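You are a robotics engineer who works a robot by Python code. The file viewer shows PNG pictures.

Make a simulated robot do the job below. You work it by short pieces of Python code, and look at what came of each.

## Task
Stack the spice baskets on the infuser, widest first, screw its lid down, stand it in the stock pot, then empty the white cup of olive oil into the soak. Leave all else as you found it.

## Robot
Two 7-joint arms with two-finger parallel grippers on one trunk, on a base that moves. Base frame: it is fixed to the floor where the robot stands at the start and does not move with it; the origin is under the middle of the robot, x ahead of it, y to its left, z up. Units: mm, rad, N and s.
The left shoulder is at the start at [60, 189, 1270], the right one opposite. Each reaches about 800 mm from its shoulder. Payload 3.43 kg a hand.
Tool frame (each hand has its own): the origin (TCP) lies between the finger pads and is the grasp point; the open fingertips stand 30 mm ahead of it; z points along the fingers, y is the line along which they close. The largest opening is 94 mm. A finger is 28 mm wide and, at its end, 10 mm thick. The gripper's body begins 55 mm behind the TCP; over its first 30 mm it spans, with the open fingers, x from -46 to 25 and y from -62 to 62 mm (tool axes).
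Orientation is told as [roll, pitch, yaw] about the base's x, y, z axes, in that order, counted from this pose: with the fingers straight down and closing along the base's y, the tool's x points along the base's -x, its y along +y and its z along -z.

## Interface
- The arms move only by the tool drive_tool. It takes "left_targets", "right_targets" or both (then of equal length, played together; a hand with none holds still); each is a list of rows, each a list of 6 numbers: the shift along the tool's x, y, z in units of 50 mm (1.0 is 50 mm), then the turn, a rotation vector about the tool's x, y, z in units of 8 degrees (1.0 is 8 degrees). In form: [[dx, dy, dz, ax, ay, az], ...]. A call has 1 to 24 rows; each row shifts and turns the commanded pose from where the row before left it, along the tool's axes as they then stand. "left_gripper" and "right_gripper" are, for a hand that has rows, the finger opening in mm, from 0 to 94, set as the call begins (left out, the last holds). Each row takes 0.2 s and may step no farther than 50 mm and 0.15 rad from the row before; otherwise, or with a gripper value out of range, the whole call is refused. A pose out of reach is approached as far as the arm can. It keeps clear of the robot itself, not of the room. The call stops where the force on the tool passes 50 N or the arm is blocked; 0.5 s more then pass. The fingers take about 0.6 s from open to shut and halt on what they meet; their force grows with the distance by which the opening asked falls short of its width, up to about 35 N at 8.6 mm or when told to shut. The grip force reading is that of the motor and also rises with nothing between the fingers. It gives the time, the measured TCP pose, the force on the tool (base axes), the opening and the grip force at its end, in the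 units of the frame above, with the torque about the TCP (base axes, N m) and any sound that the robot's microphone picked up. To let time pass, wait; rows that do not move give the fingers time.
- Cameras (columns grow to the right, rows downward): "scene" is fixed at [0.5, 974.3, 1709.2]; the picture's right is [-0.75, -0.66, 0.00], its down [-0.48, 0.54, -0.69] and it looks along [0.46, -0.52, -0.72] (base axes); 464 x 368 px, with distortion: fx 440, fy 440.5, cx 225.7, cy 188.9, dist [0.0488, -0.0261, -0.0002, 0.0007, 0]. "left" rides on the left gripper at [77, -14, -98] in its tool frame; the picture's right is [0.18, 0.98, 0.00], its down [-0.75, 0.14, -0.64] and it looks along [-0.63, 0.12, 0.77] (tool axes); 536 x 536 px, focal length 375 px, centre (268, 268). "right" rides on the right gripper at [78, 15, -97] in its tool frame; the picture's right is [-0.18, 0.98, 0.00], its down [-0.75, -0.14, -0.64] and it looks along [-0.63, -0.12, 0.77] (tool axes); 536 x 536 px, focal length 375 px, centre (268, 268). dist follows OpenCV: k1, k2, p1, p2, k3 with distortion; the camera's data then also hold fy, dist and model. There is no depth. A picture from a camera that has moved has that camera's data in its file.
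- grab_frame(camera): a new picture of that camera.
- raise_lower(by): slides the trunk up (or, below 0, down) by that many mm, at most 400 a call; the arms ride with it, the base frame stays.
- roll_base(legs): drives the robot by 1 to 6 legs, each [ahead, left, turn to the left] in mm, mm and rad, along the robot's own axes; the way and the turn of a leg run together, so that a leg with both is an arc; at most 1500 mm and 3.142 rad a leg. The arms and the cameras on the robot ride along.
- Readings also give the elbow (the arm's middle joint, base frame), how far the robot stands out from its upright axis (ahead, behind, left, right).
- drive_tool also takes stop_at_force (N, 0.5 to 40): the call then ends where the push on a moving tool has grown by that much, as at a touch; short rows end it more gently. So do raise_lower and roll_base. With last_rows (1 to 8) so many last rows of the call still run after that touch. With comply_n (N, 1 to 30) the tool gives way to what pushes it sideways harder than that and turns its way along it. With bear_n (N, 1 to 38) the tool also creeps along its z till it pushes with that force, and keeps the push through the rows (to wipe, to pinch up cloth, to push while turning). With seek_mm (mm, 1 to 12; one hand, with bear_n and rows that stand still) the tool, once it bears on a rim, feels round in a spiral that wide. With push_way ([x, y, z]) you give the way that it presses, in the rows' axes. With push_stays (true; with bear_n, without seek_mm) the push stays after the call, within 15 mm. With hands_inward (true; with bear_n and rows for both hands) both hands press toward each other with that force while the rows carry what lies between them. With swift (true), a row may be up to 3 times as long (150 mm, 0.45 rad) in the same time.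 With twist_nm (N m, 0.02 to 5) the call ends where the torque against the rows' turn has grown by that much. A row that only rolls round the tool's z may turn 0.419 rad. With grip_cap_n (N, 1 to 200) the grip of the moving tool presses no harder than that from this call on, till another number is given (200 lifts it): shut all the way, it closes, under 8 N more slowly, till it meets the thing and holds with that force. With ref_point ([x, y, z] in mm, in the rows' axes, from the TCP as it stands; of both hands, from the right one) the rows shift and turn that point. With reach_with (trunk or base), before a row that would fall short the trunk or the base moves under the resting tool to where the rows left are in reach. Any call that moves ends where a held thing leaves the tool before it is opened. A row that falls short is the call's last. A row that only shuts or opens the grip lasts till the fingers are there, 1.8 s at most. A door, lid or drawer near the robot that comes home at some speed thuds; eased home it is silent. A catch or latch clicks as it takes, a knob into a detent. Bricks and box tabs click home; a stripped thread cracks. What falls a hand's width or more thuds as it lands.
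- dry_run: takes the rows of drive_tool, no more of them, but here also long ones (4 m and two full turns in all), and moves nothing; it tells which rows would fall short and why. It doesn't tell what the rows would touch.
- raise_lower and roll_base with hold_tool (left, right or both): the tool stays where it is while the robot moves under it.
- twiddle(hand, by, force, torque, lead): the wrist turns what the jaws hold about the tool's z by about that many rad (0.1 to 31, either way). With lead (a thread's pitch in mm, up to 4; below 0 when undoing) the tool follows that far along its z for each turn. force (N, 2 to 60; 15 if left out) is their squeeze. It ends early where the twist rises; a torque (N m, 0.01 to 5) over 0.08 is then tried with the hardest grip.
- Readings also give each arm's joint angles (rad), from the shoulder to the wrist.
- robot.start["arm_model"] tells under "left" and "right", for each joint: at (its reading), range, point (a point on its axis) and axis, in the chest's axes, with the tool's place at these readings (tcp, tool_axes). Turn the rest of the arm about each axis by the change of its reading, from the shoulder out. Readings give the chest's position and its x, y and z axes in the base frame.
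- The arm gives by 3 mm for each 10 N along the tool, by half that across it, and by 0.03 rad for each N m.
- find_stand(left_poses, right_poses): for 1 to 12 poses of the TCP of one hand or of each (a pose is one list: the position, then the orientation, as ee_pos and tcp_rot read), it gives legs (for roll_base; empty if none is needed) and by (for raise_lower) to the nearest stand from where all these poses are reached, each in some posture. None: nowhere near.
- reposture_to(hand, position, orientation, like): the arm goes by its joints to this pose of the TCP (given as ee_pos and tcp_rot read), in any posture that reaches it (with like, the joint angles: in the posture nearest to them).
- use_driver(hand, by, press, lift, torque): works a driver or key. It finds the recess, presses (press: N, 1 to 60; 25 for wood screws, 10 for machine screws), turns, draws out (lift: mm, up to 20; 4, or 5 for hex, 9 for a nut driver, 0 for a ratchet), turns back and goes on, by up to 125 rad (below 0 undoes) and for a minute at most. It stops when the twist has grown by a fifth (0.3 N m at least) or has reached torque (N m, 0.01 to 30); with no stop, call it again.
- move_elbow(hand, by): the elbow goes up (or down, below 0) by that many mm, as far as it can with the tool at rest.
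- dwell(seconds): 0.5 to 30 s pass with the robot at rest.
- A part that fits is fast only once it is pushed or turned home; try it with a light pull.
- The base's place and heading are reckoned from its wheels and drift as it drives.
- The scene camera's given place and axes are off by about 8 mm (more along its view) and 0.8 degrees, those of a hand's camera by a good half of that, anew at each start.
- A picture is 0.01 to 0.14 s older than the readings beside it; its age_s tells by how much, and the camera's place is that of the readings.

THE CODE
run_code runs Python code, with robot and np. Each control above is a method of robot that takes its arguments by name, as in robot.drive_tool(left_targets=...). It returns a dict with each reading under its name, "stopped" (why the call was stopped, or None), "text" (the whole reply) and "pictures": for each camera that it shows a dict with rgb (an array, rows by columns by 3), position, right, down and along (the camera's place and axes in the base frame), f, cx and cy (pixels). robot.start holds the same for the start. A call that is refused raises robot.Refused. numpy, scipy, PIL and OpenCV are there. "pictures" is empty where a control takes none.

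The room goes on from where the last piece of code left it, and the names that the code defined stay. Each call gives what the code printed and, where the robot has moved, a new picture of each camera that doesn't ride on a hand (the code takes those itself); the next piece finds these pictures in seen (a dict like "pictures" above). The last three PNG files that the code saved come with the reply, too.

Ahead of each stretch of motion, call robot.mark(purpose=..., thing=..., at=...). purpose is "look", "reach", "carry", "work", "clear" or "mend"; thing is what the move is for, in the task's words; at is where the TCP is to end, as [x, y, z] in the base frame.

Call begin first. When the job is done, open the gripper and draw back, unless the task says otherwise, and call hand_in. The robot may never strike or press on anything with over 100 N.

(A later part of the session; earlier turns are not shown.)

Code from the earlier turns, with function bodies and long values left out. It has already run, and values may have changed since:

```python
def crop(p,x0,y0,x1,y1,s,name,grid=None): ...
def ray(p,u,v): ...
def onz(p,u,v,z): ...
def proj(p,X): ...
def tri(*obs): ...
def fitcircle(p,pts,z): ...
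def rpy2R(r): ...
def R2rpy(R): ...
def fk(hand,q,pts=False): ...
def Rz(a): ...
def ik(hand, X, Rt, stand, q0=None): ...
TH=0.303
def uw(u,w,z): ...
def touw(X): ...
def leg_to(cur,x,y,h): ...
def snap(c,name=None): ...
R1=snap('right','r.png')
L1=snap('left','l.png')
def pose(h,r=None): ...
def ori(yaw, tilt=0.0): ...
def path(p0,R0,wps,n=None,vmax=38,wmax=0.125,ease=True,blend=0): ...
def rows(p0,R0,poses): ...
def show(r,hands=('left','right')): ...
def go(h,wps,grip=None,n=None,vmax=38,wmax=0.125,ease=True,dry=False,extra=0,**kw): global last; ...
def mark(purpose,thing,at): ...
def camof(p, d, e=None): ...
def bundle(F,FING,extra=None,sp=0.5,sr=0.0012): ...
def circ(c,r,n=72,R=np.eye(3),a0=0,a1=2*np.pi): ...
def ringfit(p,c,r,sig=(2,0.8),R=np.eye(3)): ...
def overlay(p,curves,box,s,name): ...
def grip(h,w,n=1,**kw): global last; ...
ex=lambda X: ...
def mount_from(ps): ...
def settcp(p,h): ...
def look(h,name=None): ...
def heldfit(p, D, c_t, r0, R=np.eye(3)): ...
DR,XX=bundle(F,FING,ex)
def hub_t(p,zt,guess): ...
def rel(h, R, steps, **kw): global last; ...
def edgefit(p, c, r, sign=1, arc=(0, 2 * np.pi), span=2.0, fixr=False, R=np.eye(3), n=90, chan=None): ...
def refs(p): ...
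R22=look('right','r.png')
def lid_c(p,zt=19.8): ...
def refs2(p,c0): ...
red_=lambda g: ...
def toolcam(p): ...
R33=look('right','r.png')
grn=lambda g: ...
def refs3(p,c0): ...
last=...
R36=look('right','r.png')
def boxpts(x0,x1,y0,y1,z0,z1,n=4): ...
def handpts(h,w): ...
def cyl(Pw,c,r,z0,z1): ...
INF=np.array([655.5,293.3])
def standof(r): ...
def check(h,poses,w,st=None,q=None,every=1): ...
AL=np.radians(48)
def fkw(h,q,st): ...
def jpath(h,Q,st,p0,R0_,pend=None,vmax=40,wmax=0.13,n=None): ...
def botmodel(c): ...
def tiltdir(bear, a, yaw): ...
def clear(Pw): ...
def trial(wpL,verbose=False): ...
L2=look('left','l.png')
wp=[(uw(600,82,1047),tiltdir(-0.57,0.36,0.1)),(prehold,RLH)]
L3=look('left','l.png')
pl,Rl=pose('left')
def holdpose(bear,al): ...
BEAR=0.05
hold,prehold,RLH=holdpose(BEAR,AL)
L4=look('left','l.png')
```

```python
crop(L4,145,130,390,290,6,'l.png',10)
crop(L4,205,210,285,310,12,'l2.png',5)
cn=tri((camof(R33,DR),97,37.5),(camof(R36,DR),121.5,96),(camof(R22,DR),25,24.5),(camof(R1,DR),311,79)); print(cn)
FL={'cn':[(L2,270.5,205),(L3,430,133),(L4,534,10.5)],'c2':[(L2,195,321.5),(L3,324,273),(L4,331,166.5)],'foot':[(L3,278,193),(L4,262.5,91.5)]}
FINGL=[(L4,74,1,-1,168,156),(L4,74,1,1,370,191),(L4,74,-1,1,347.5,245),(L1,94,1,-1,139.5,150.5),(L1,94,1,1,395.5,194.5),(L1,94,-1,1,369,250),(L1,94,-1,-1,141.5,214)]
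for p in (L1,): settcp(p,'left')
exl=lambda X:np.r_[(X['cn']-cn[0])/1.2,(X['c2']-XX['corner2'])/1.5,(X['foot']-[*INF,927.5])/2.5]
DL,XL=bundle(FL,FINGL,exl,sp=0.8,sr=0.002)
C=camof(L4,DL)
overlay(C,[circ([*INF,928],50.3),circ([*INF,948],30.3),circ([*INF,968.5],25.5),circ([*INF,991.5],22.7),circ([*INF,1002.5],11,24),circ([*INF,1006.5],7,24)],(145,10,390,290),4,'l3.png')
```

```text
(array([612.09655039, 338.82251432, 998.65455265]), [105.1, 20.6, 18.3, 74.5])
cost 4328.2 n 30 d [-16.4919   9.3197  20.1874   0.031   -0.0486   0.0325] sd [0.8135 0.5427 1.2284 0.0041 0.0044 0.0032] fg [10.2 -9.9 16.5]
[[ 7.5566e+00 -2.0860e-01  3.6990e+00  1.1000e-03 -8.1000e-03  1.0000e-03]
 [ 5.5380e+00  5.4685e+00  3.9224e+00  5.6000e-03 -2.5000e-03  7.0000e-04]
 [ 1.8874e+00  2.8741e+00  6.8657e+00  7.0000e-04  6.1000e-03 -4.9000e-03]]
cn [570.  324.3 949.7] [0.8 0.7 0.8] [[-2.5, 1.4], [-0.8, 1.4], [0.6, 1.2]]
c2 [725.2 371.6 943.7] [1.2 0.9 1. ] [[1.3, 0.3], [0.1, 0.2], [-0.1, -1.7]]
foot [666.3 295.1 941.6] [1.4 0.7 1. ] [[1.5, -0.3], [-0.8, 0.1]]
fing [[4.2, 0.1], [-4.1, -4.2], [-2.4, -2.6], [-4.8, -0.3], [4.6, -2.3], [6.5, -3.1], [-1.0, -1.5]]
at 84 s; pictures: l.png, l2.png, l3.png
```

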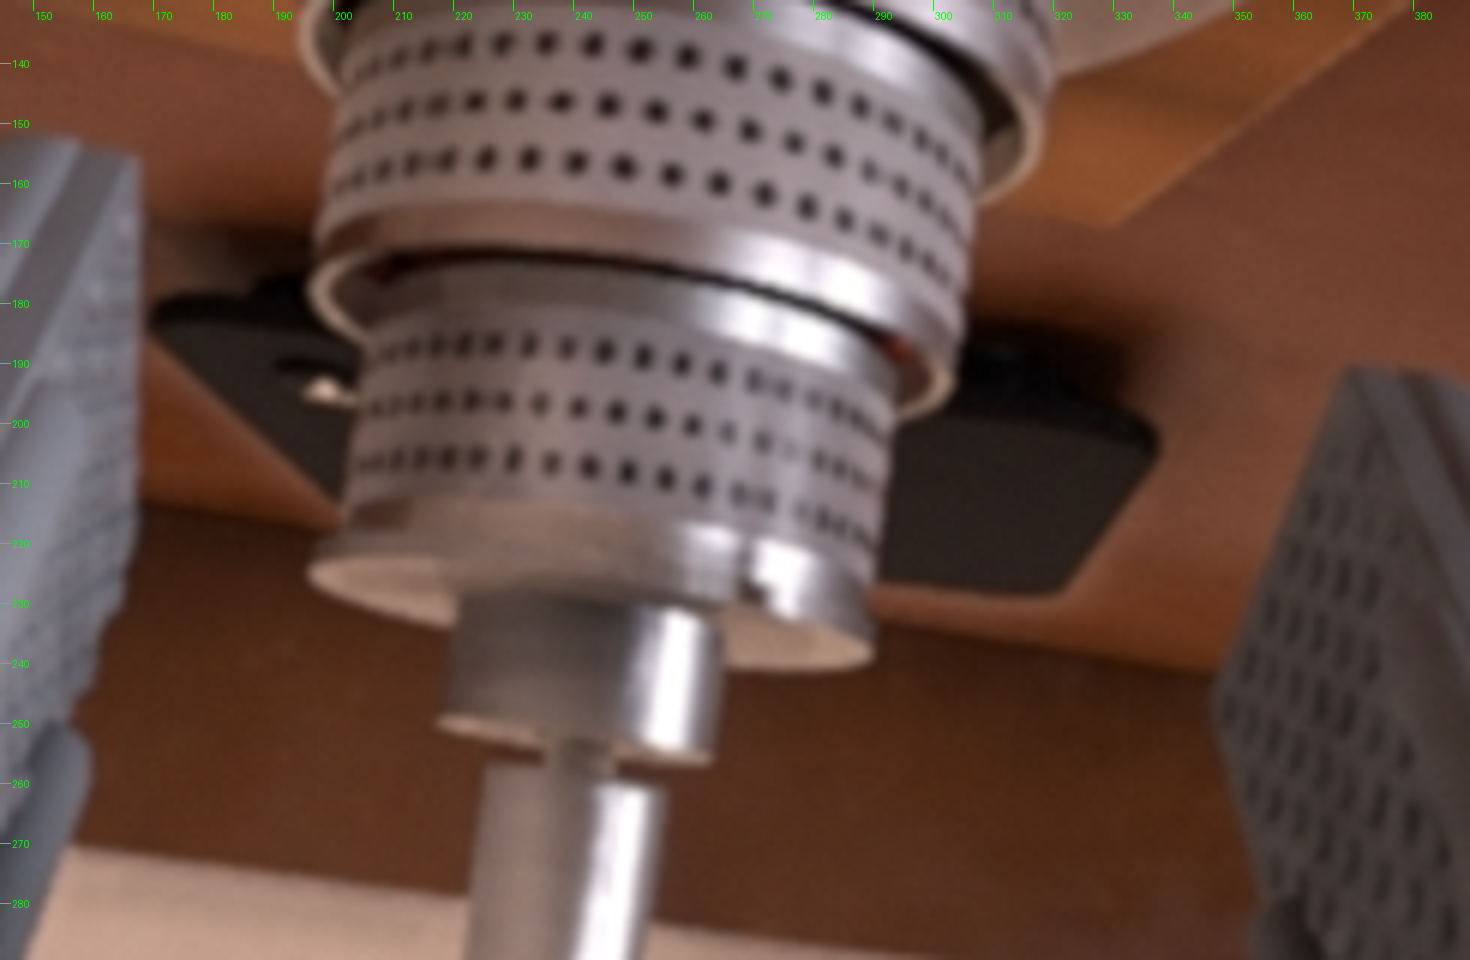

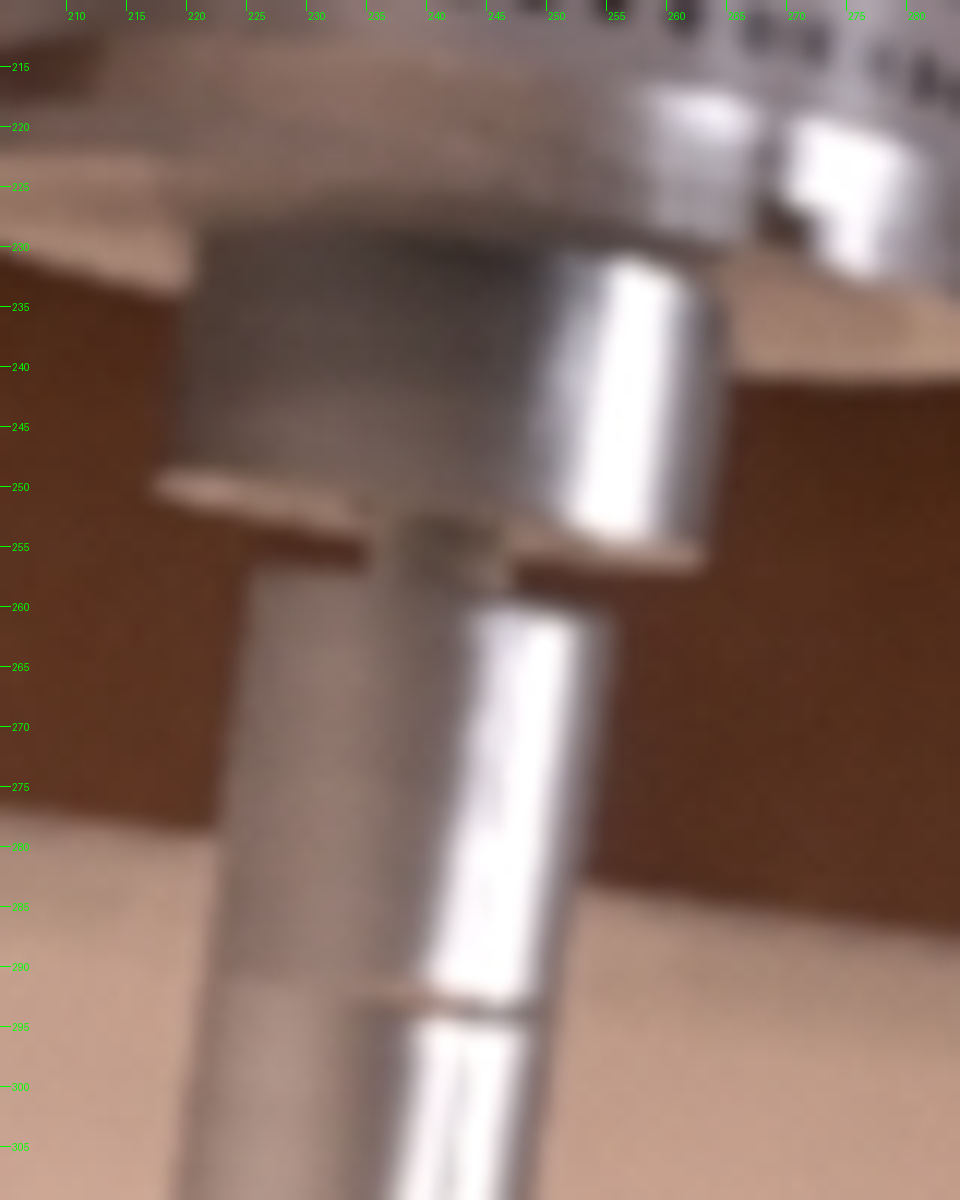

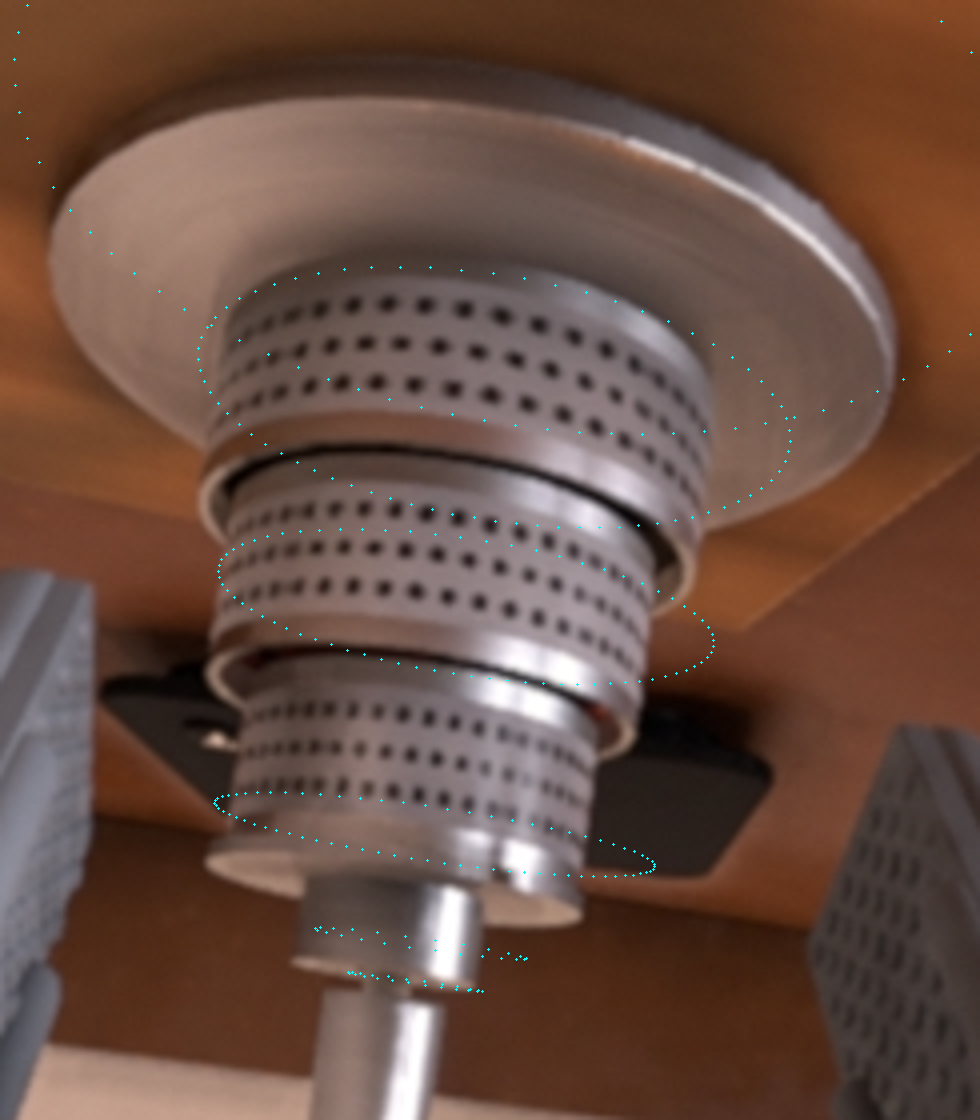

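```python
cn=tri((camof(R36,DR),121.5,96),(camof(R22,DR),25,24.5),(camof(R1,DR),311,79)); print(cn)
FL['lidtop']=[(L3,246.5,277),(L4,240,253)]
FINGL[1]=(L4,74,1,1,369,190.5); FINGL[2]=(L4,74,-1,1,346.5,247)
exl=lambda X:np.r_[(X['cn']-cn[0])/1.2,(X['c2']-XX['corner2'])/1.5,(X['lidtop']-[*INF,1002.8])/1.5]
FL.pop('foot',None)
DL,XL=bundle(FL,FINGL,exl,sp=0.8,sr=0.002)
C=camof(L4,DL)
overlay(C,[circ([*INF,928],50.3),circ([*INF,948],30.3),circ([*INF,968.5],25.5),circ([*INF,991.5],22.7),circ([*INF,1002.5],11,24),circ([*INF,1006.5],7,24)],(145,10,390,290),4,'l3.png')
```

```text
(array([554.39171564, 332.43358939, 921.73695806]), [1.4, 1.3, 0.2])
cost 40.2 n 30 d [-1.5831e+00  8.4930e-01 -7.4440e-01 -2.4000e-03 -9.2000e-03 -1.0000e-03] sd [0.9063 0.7359 1.2891 0.0042 0.0044 0.0032] fg [13.5  0.7 28.6]
[[ 4.2300e-02  6.7600e-02  3.4900e-02  1.0000e-04 -1.0000e-04  3.0000e-04]
 [ 6.9340e-01  1.2221e+00  1.0973e+00 -7.0000e-04  4.0000e-04 -2.0000e-04]
 [-5.4640e-01  3.8750e-01 -2.3170e-01  1.5000e-03 -9.0000e-04  5.0000e-04]]
cn [554.8 330.9 921.4] [0.8 0.7 0.8] [[-0.1, -0.0], [0.0, 0.3], [0.1, -0.1]]
c2 [717.4 379.3 922.3] [1.1 0.9 1. ] [[0.1, 0.0], [-0.1, -0.9], [0.1, 0.7]]
lidtop [ 652.7  288.7 1001.2] [1.  0.6 0.7] [[0.1, 0.7], [-0.0, -0.4]]
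fing [[0.0, -0.7], [0.4, -0.1], [0.2, -0.8], [-0.3, -0.2], [-1.3, 0.2], [0.0, -0.4], [-0.0, 0.6]]
at 84 s; pictures: l3.png
```

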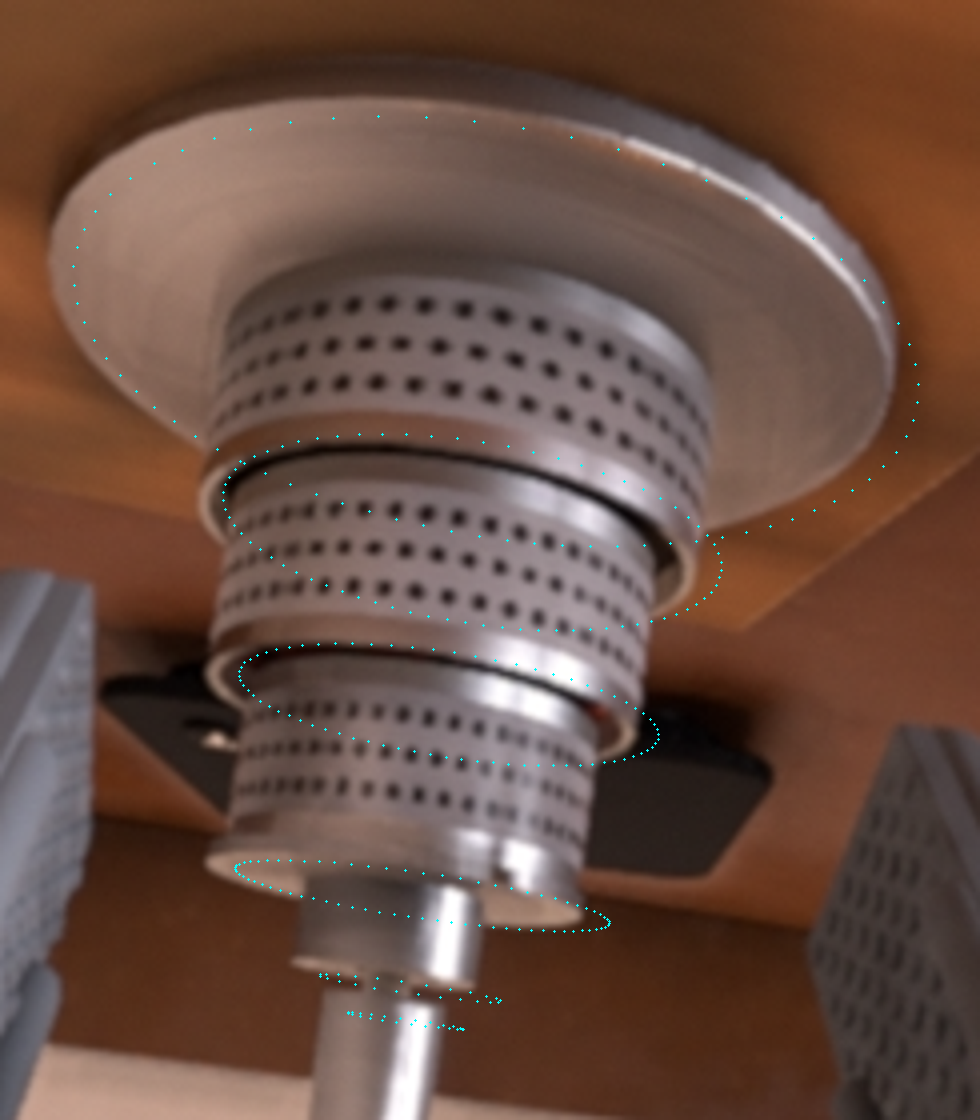

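```python
hold2=hold+uw(0,-3.1,-1.0)
mark('work','infuser foot',hold2)
go('left',[(hold2+uw(-12,0,26),RLH),(hold2+[0,0,5],RLH)],grip=70,vmax=18,extra=1)
L5=look('left','l.png'); R39=look('right','r.png')
```

```text
t 85.2 stopped None
left [635.6, 281.8, 962.5] uw [690.7  79.3 962.5] [0.001, -0.832, 0.353] F [0.3, 0.0, 0.3] T [0.03, -0.01, 0.0] w 70.3 gf 0.1 q [-0.705, 0.225, 1.515, 1.119, -2.143, 0.653, 2.819]
  > left joints allow a turn about the tool's z of: [6.109, -0.175]
at 85 s; pictures: scene, l.png, r.png
```

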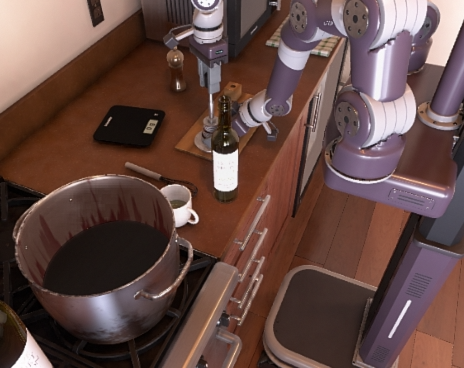

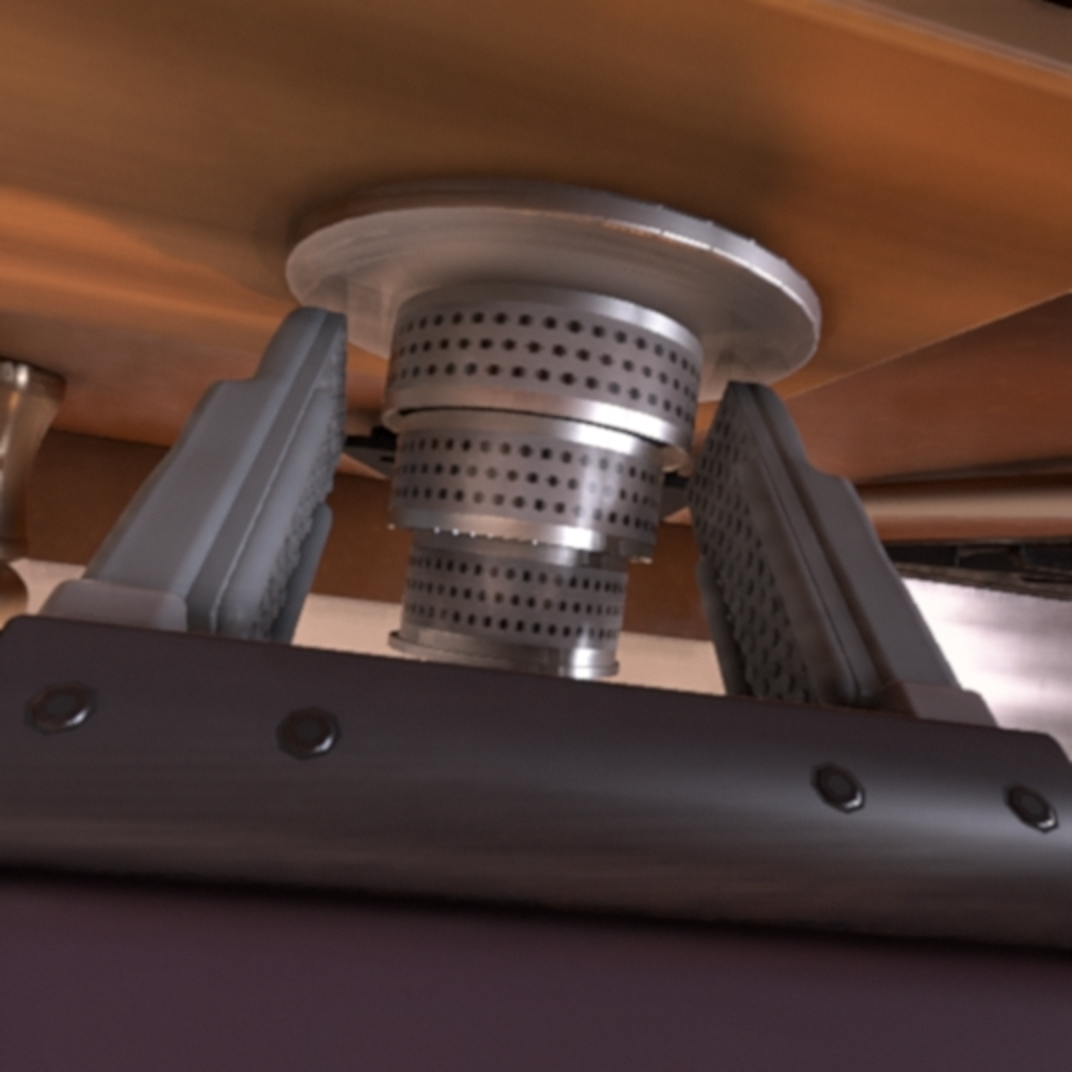

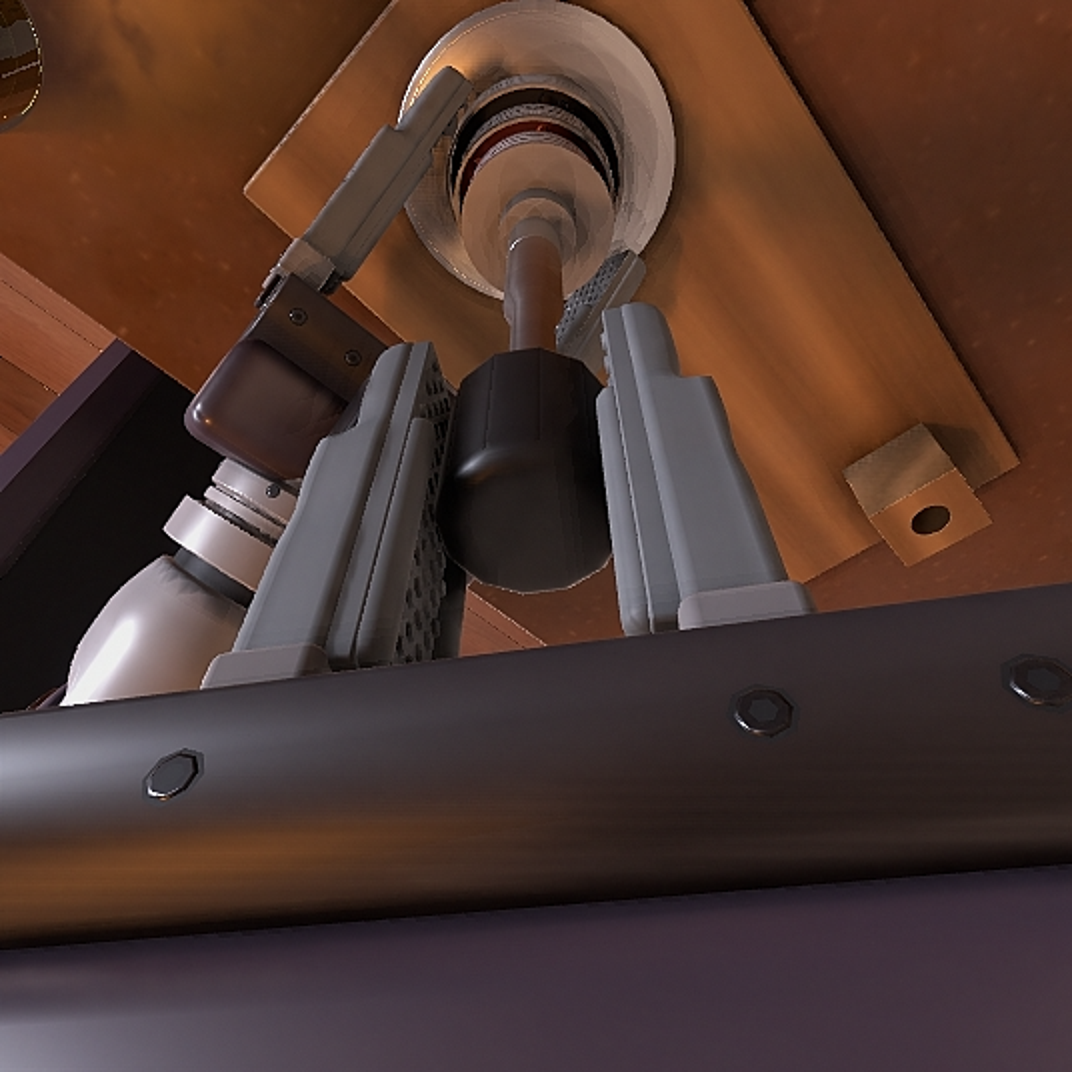

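```python
dn=[float(v) for v in RLH.T@[0,0,-1]]
sh=[*map(float,RLH.T@uw(0,2,0)/50),0,0,0]
last=robot.drive_tool(left_targets=[sh]+[[0]*6]*7,bear_n=20,push_way=dn,push_stays=True); show(last)
L6=look('left','l.png'); R40=look('right','r.png')
```

```text
t 87.0 stopped None
left [637.6, 282.0, 959.3] uw [692.7  78.9 959.3] [-0.002, -0.853, 0.352] F [1.0, -0.6, 19.0] T [0.25, -0.18, 0.02] w 70.3 gf 0.0 q [-0.702, 0.246, 1.531, 1.087, -2.162, 0.67, 2.836]
right [657.3, 292.3, 1123.4] uw [ 714.6   82.9 1123.4] [0.001, -0.002, -1.85] F [3.9, 2.1, 2.2] T [0.02, 0.18, 0.01] w 29.0 gf 27.1 q [-0.464, 0.609, 0.12, 1.573, -0.005, 0.84, 2.615]
  > left joints allow a turn about the tool's z of: [6.109, -0.175]
at 87 s; pictures: scene, l.png, r.png
```

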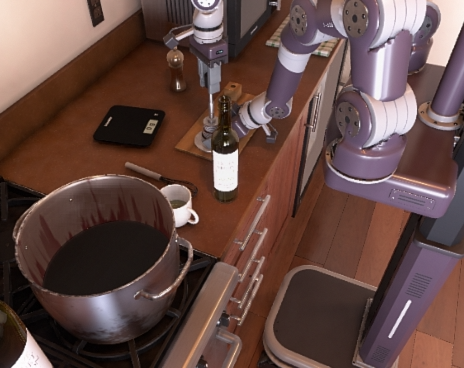

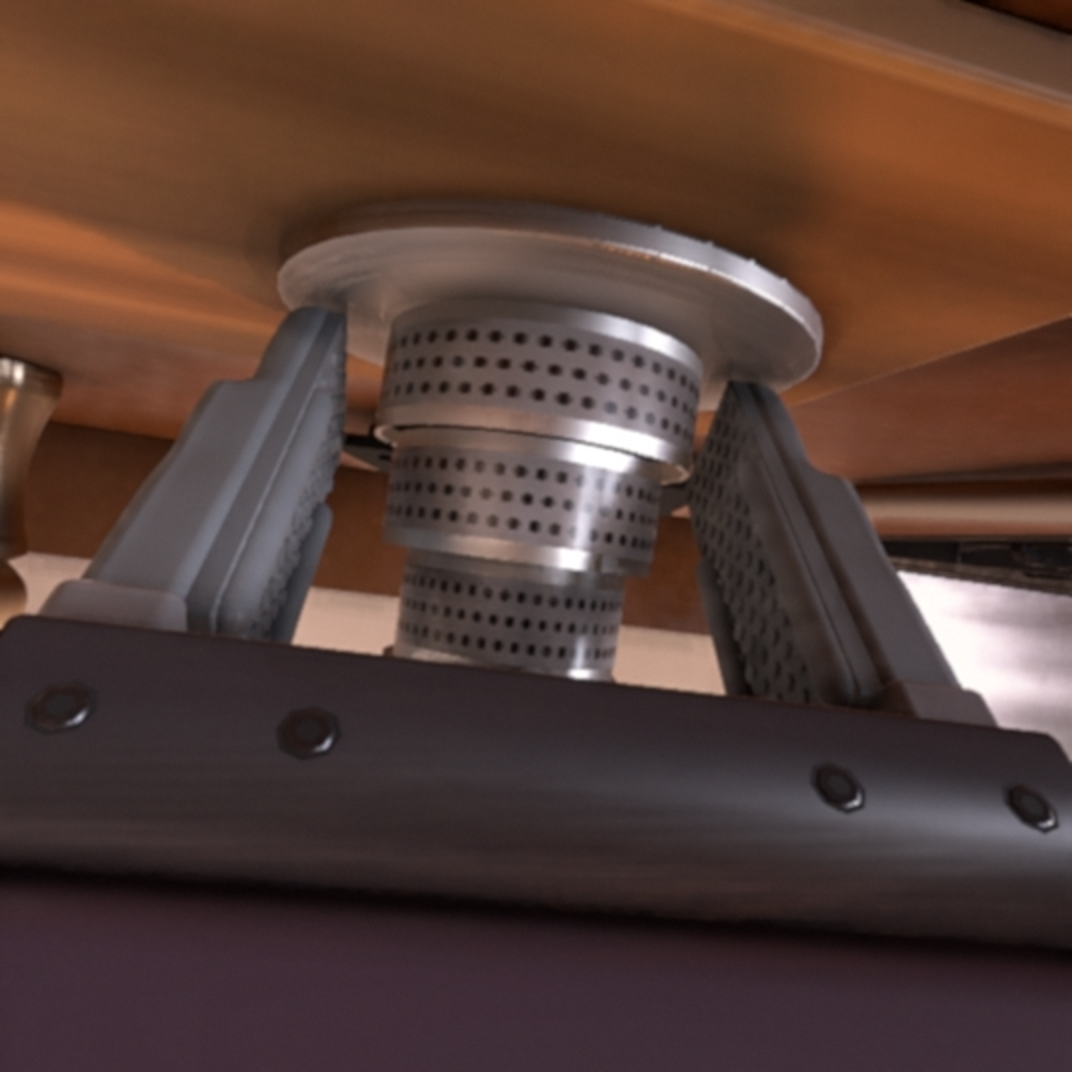

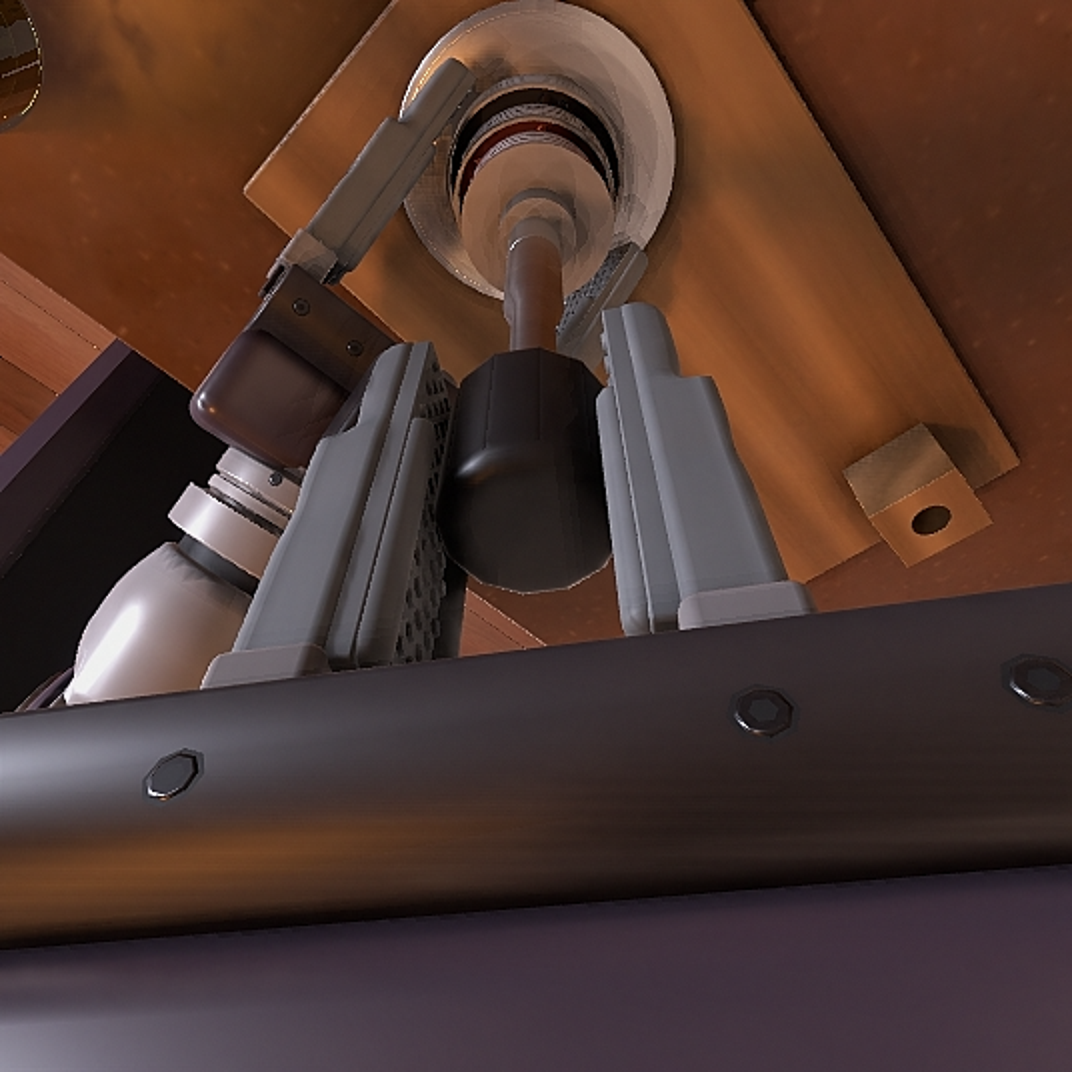

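```python
mark('work','infuser lid',[656,293,1120])
last=robot.twiddle(hand='right',by=25,force=20,torque=0.35,lead=1.0); show(last)
L7=look('left','l.png'); R41=look('right','r.png')
crop(R41,205,50,325,170,9,'r2.png',5)
```

```text
t 153.3 stopped None
left [637.6, 281.7, 959.3] uw [692.6  78.6 959.3] [-0.003, -0.853, 0.354] F [1.2, -0.3, 19.7] T [0.24, -0.18, 0.04] w 70.3 gf 0.0 q [-0.702, 0.25, 1.531, 1.084, -2.162, 0.672, 2.836]
right [655.3, 291.4, 1119.7] uw [ 712.4   82.6 1119.7] [0.001, -0.002, -1.874] F [0.5, -0.1, 0.3] T [0.01, -0.01, -0.02] w 45.4 gf 0.0 q [-0.463, 0.487, 0.379, 1.415, -0.003, 0.862, 2.635]
  > fingers rolled: 18.85
  > strokes: 7
at 153 s; pictures: scene, l.png, r.png, r2.png
```

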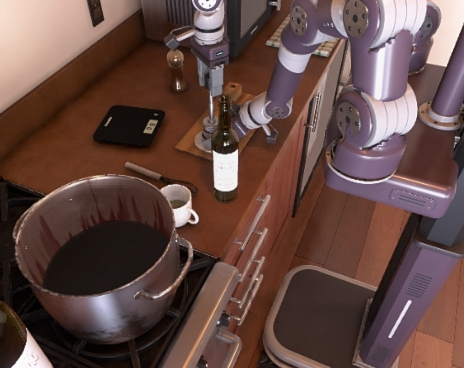

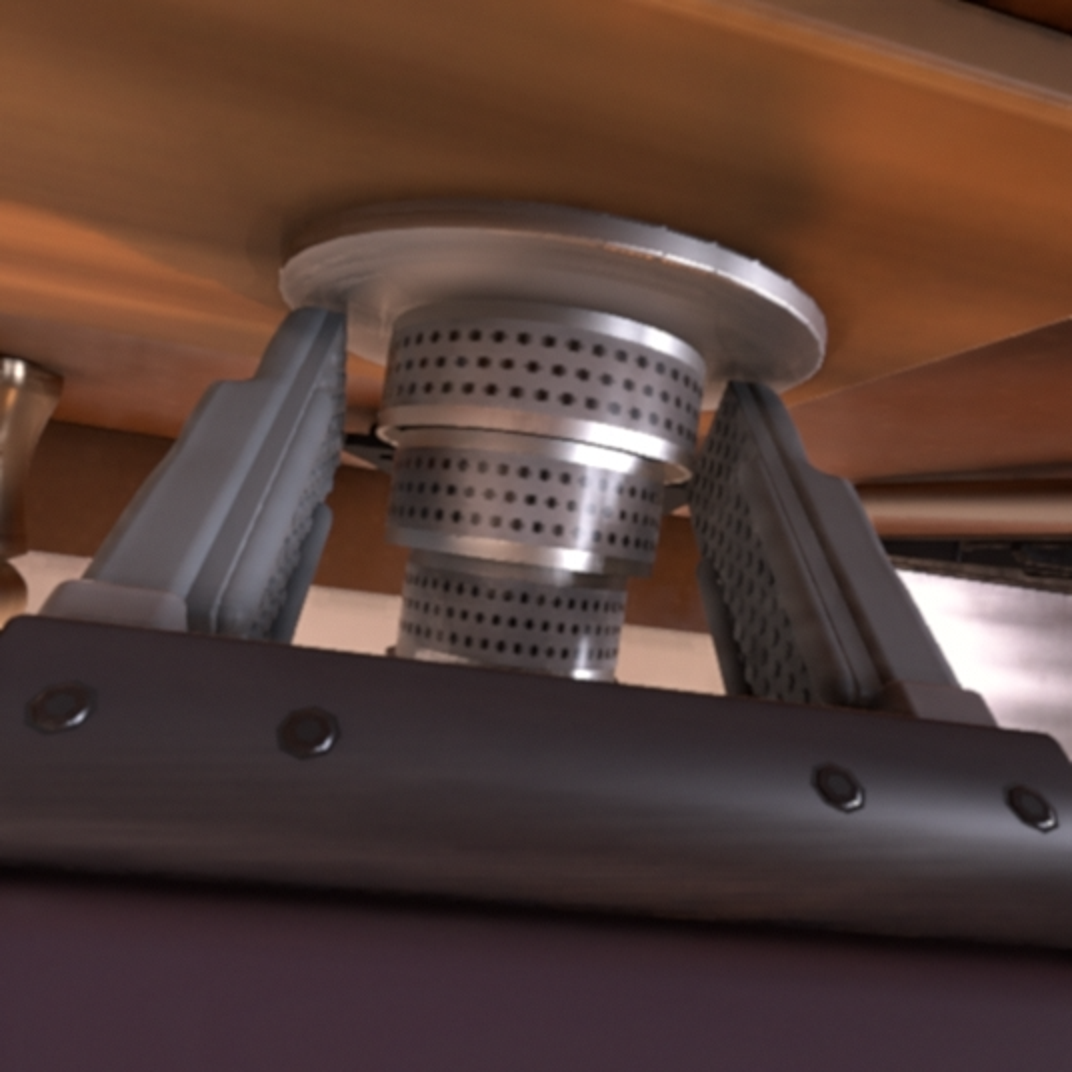

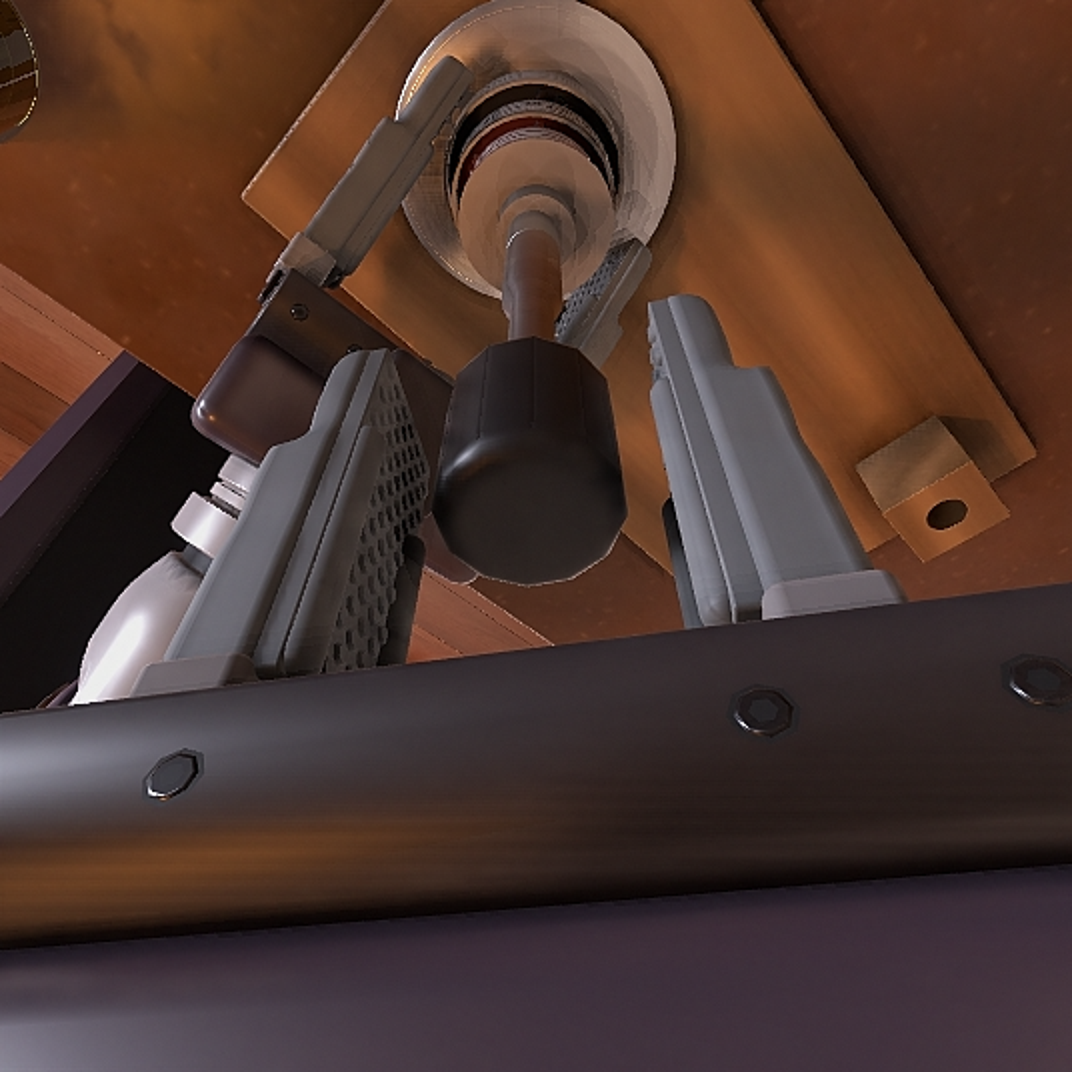

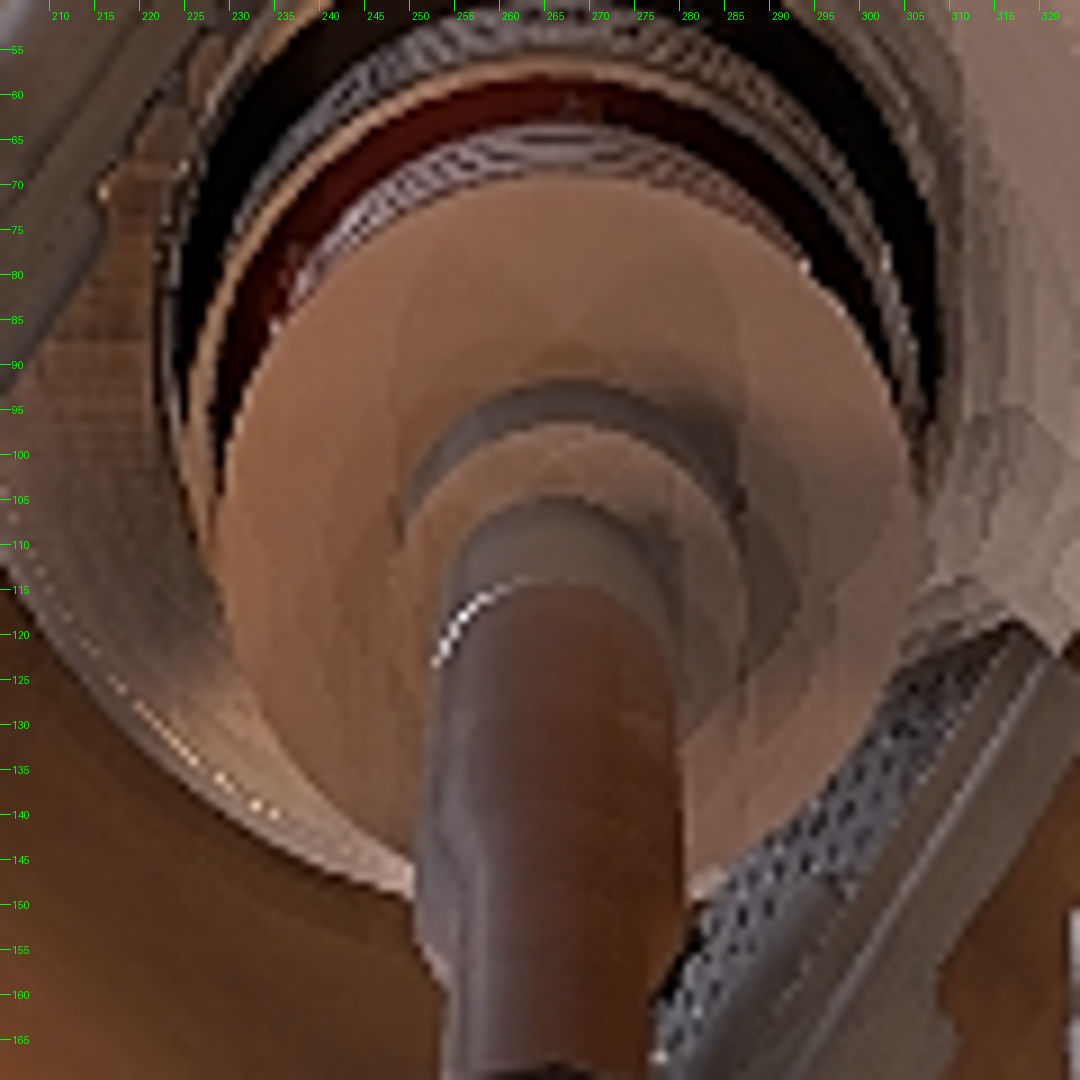

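```python
print(last['text'])
def htop(p):
    C=camof(p,DR); return C
for nm,p in (('R40',R40),('R41',R41)):
    C=camof(p,DR)
    f=edgefit(C,[*INF,927.0],50.35,span=3,fixr=True,arc=(-0.6,1.6))
    k=edgefit(C,[*INF,1002.8],11.0,span=2.5,fixr=True,sign=1,chan=red_,arc=(0.2,2.4),n=40)
    print(nm,p['tcp'].round(1),f,k)
crop(R40,205,160,325,305,7,'r.png',5); crop(R41,205,160,325,305,7,'r2.png',5)
```

```text
t: 153.3
left_ee_pos: [637.6, 281.7, 959.3]
left_tcp_rot: [-0.003, -0.853, 0.354]
left_ft_force: [1.2, -0.3, 19.7]
left_mean force: [-0.2, 0.28, 20.67]
left_still pressing with: 20
left_torque: [0.24, -0.18, 0.04]
left_width: 70.3
left_gripper_force: 0.0
left_joint angles: [-0.702, 0.25, 1.531, 1.084, -2.162, 0.672, 2.836]
left_elbow: [391.2, 270.9, 1346.2]
right_ee_pos: [655.3, 291.4, 1119.7]
right_tcp_rot: [0.001, -0.002, -1.874]
right_ft_force: [0.5, -0.1, 0.3]
right_mean force: [0.11, 0.01, -0.05]
right_torque: [0.01, -0.01, -0.02]
right_width: 45.4
right_gripper_force: 0.0
right_joint angles: [-0.463, 0.487, 0.379, 1.415, -0.003, 0.862, 2.635]
right_elbow: [490.5, 136.6, 1476.4]
trunk travel left (down, up): [-830.0, 160.0]
robot x, y, heading: [218.2, 150.4, 0.3]
stands out: [540.0, 251.0, 281.0, 277.0]
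chest position: [219.6, 147.0, 1257.4]
chest axes: [[0.9559, 0.2938, 0.0003], [-0.2938, 0.9559, 0.0], [-0.0002, -0.0001, 1.0]]
fingers rolled: 18.85
strokes: 7
R40 [ 656.7  294.  1123. ] (array([657.15, 292.51, 927.  ]), 50.35, 59, 0.01) (array([ 657.91,  292.7 , 1002.8 ]), 11.0, 40, 0.08)
R41 [ 655.5  290.7 1120.4] (array([656.54, 290.6 , 927.  ]), 50.35, 53, 0.01) (array([ 657.27,  290.87, 1002.8 ]), 11.0, 40, 0.06)
at 153 s; pictures: r.png, r2.png
```

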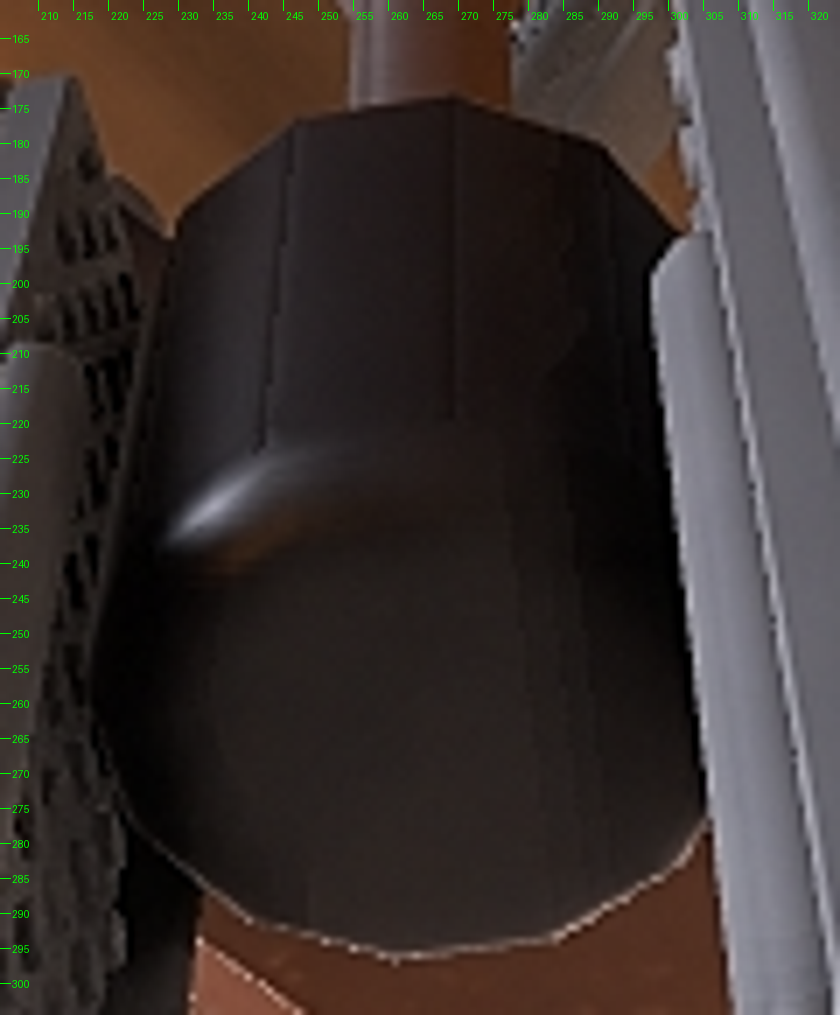

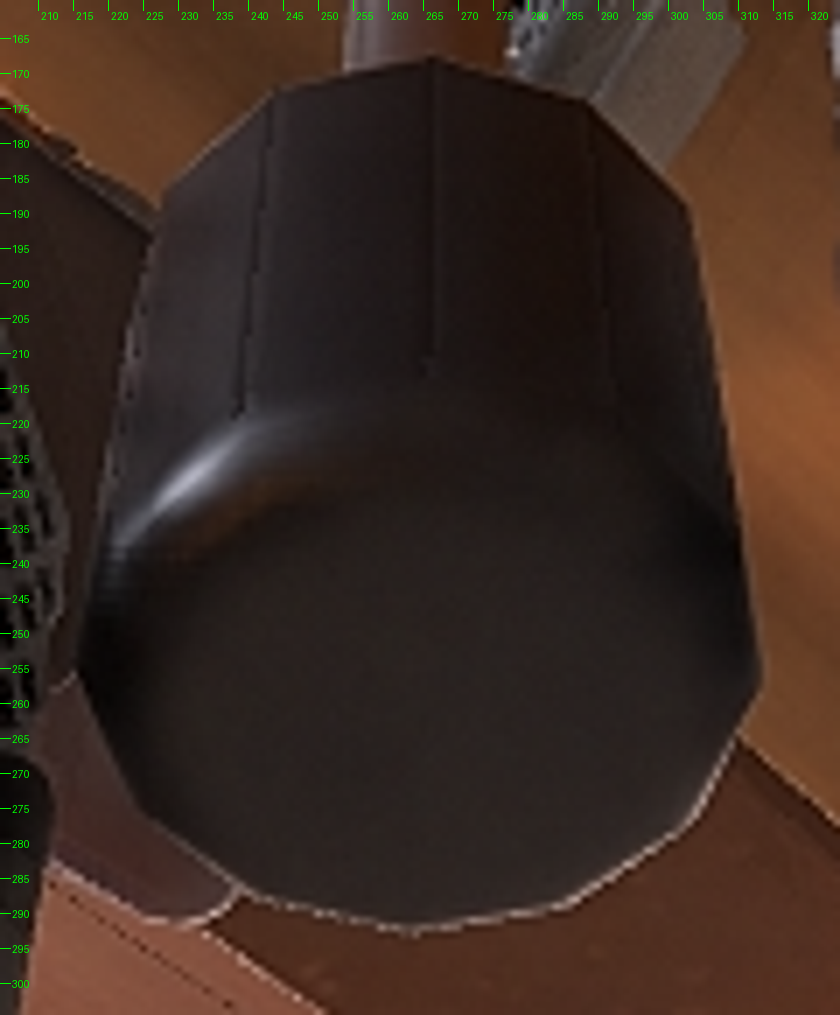

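```python
last=robot.twiddle(hand='right',by=12.5,force=20,torque=0.35,lead=1.0); show(last)
L8=look('left','l.png'); R42=look('right','r.png')
crop(R42,205,50,325,170,9,'r2.png',5)
```

```text
t 186.2 stopped the twist at the wrist rose to the torque asked for
left [637.7, 281.6, 959.3] uw [692.7  78.5 959.3] [-0.003, -0.853, 0.354] F [0.1, -0.7, 19.8] T [0.22, -0.22, 0.01] w 70.3 gf 0.0 q [-0.703, 0.25, 1.531, 1.084, -2.162, 0.672, 2.836]
right [655.4, 289.7, 1117.2] uw [ 712.    80.9 1117.2] [0.0, -0.006, 0.768] F [-0.1, 0.8, -0.4] T [-0.01, 0.01, -0.01] w 44.8 gf 0.0 q [-0.461, 0.475, 0.4, 1.41, 0.0, 0.852, -0.009]
  > fingers rolled: 3.578
  > strokes: 4
  > stopped: the twist at the wrist rose to the torque asked for
at 186 s; pictures: scene, l.png, r.png, r2.png
```

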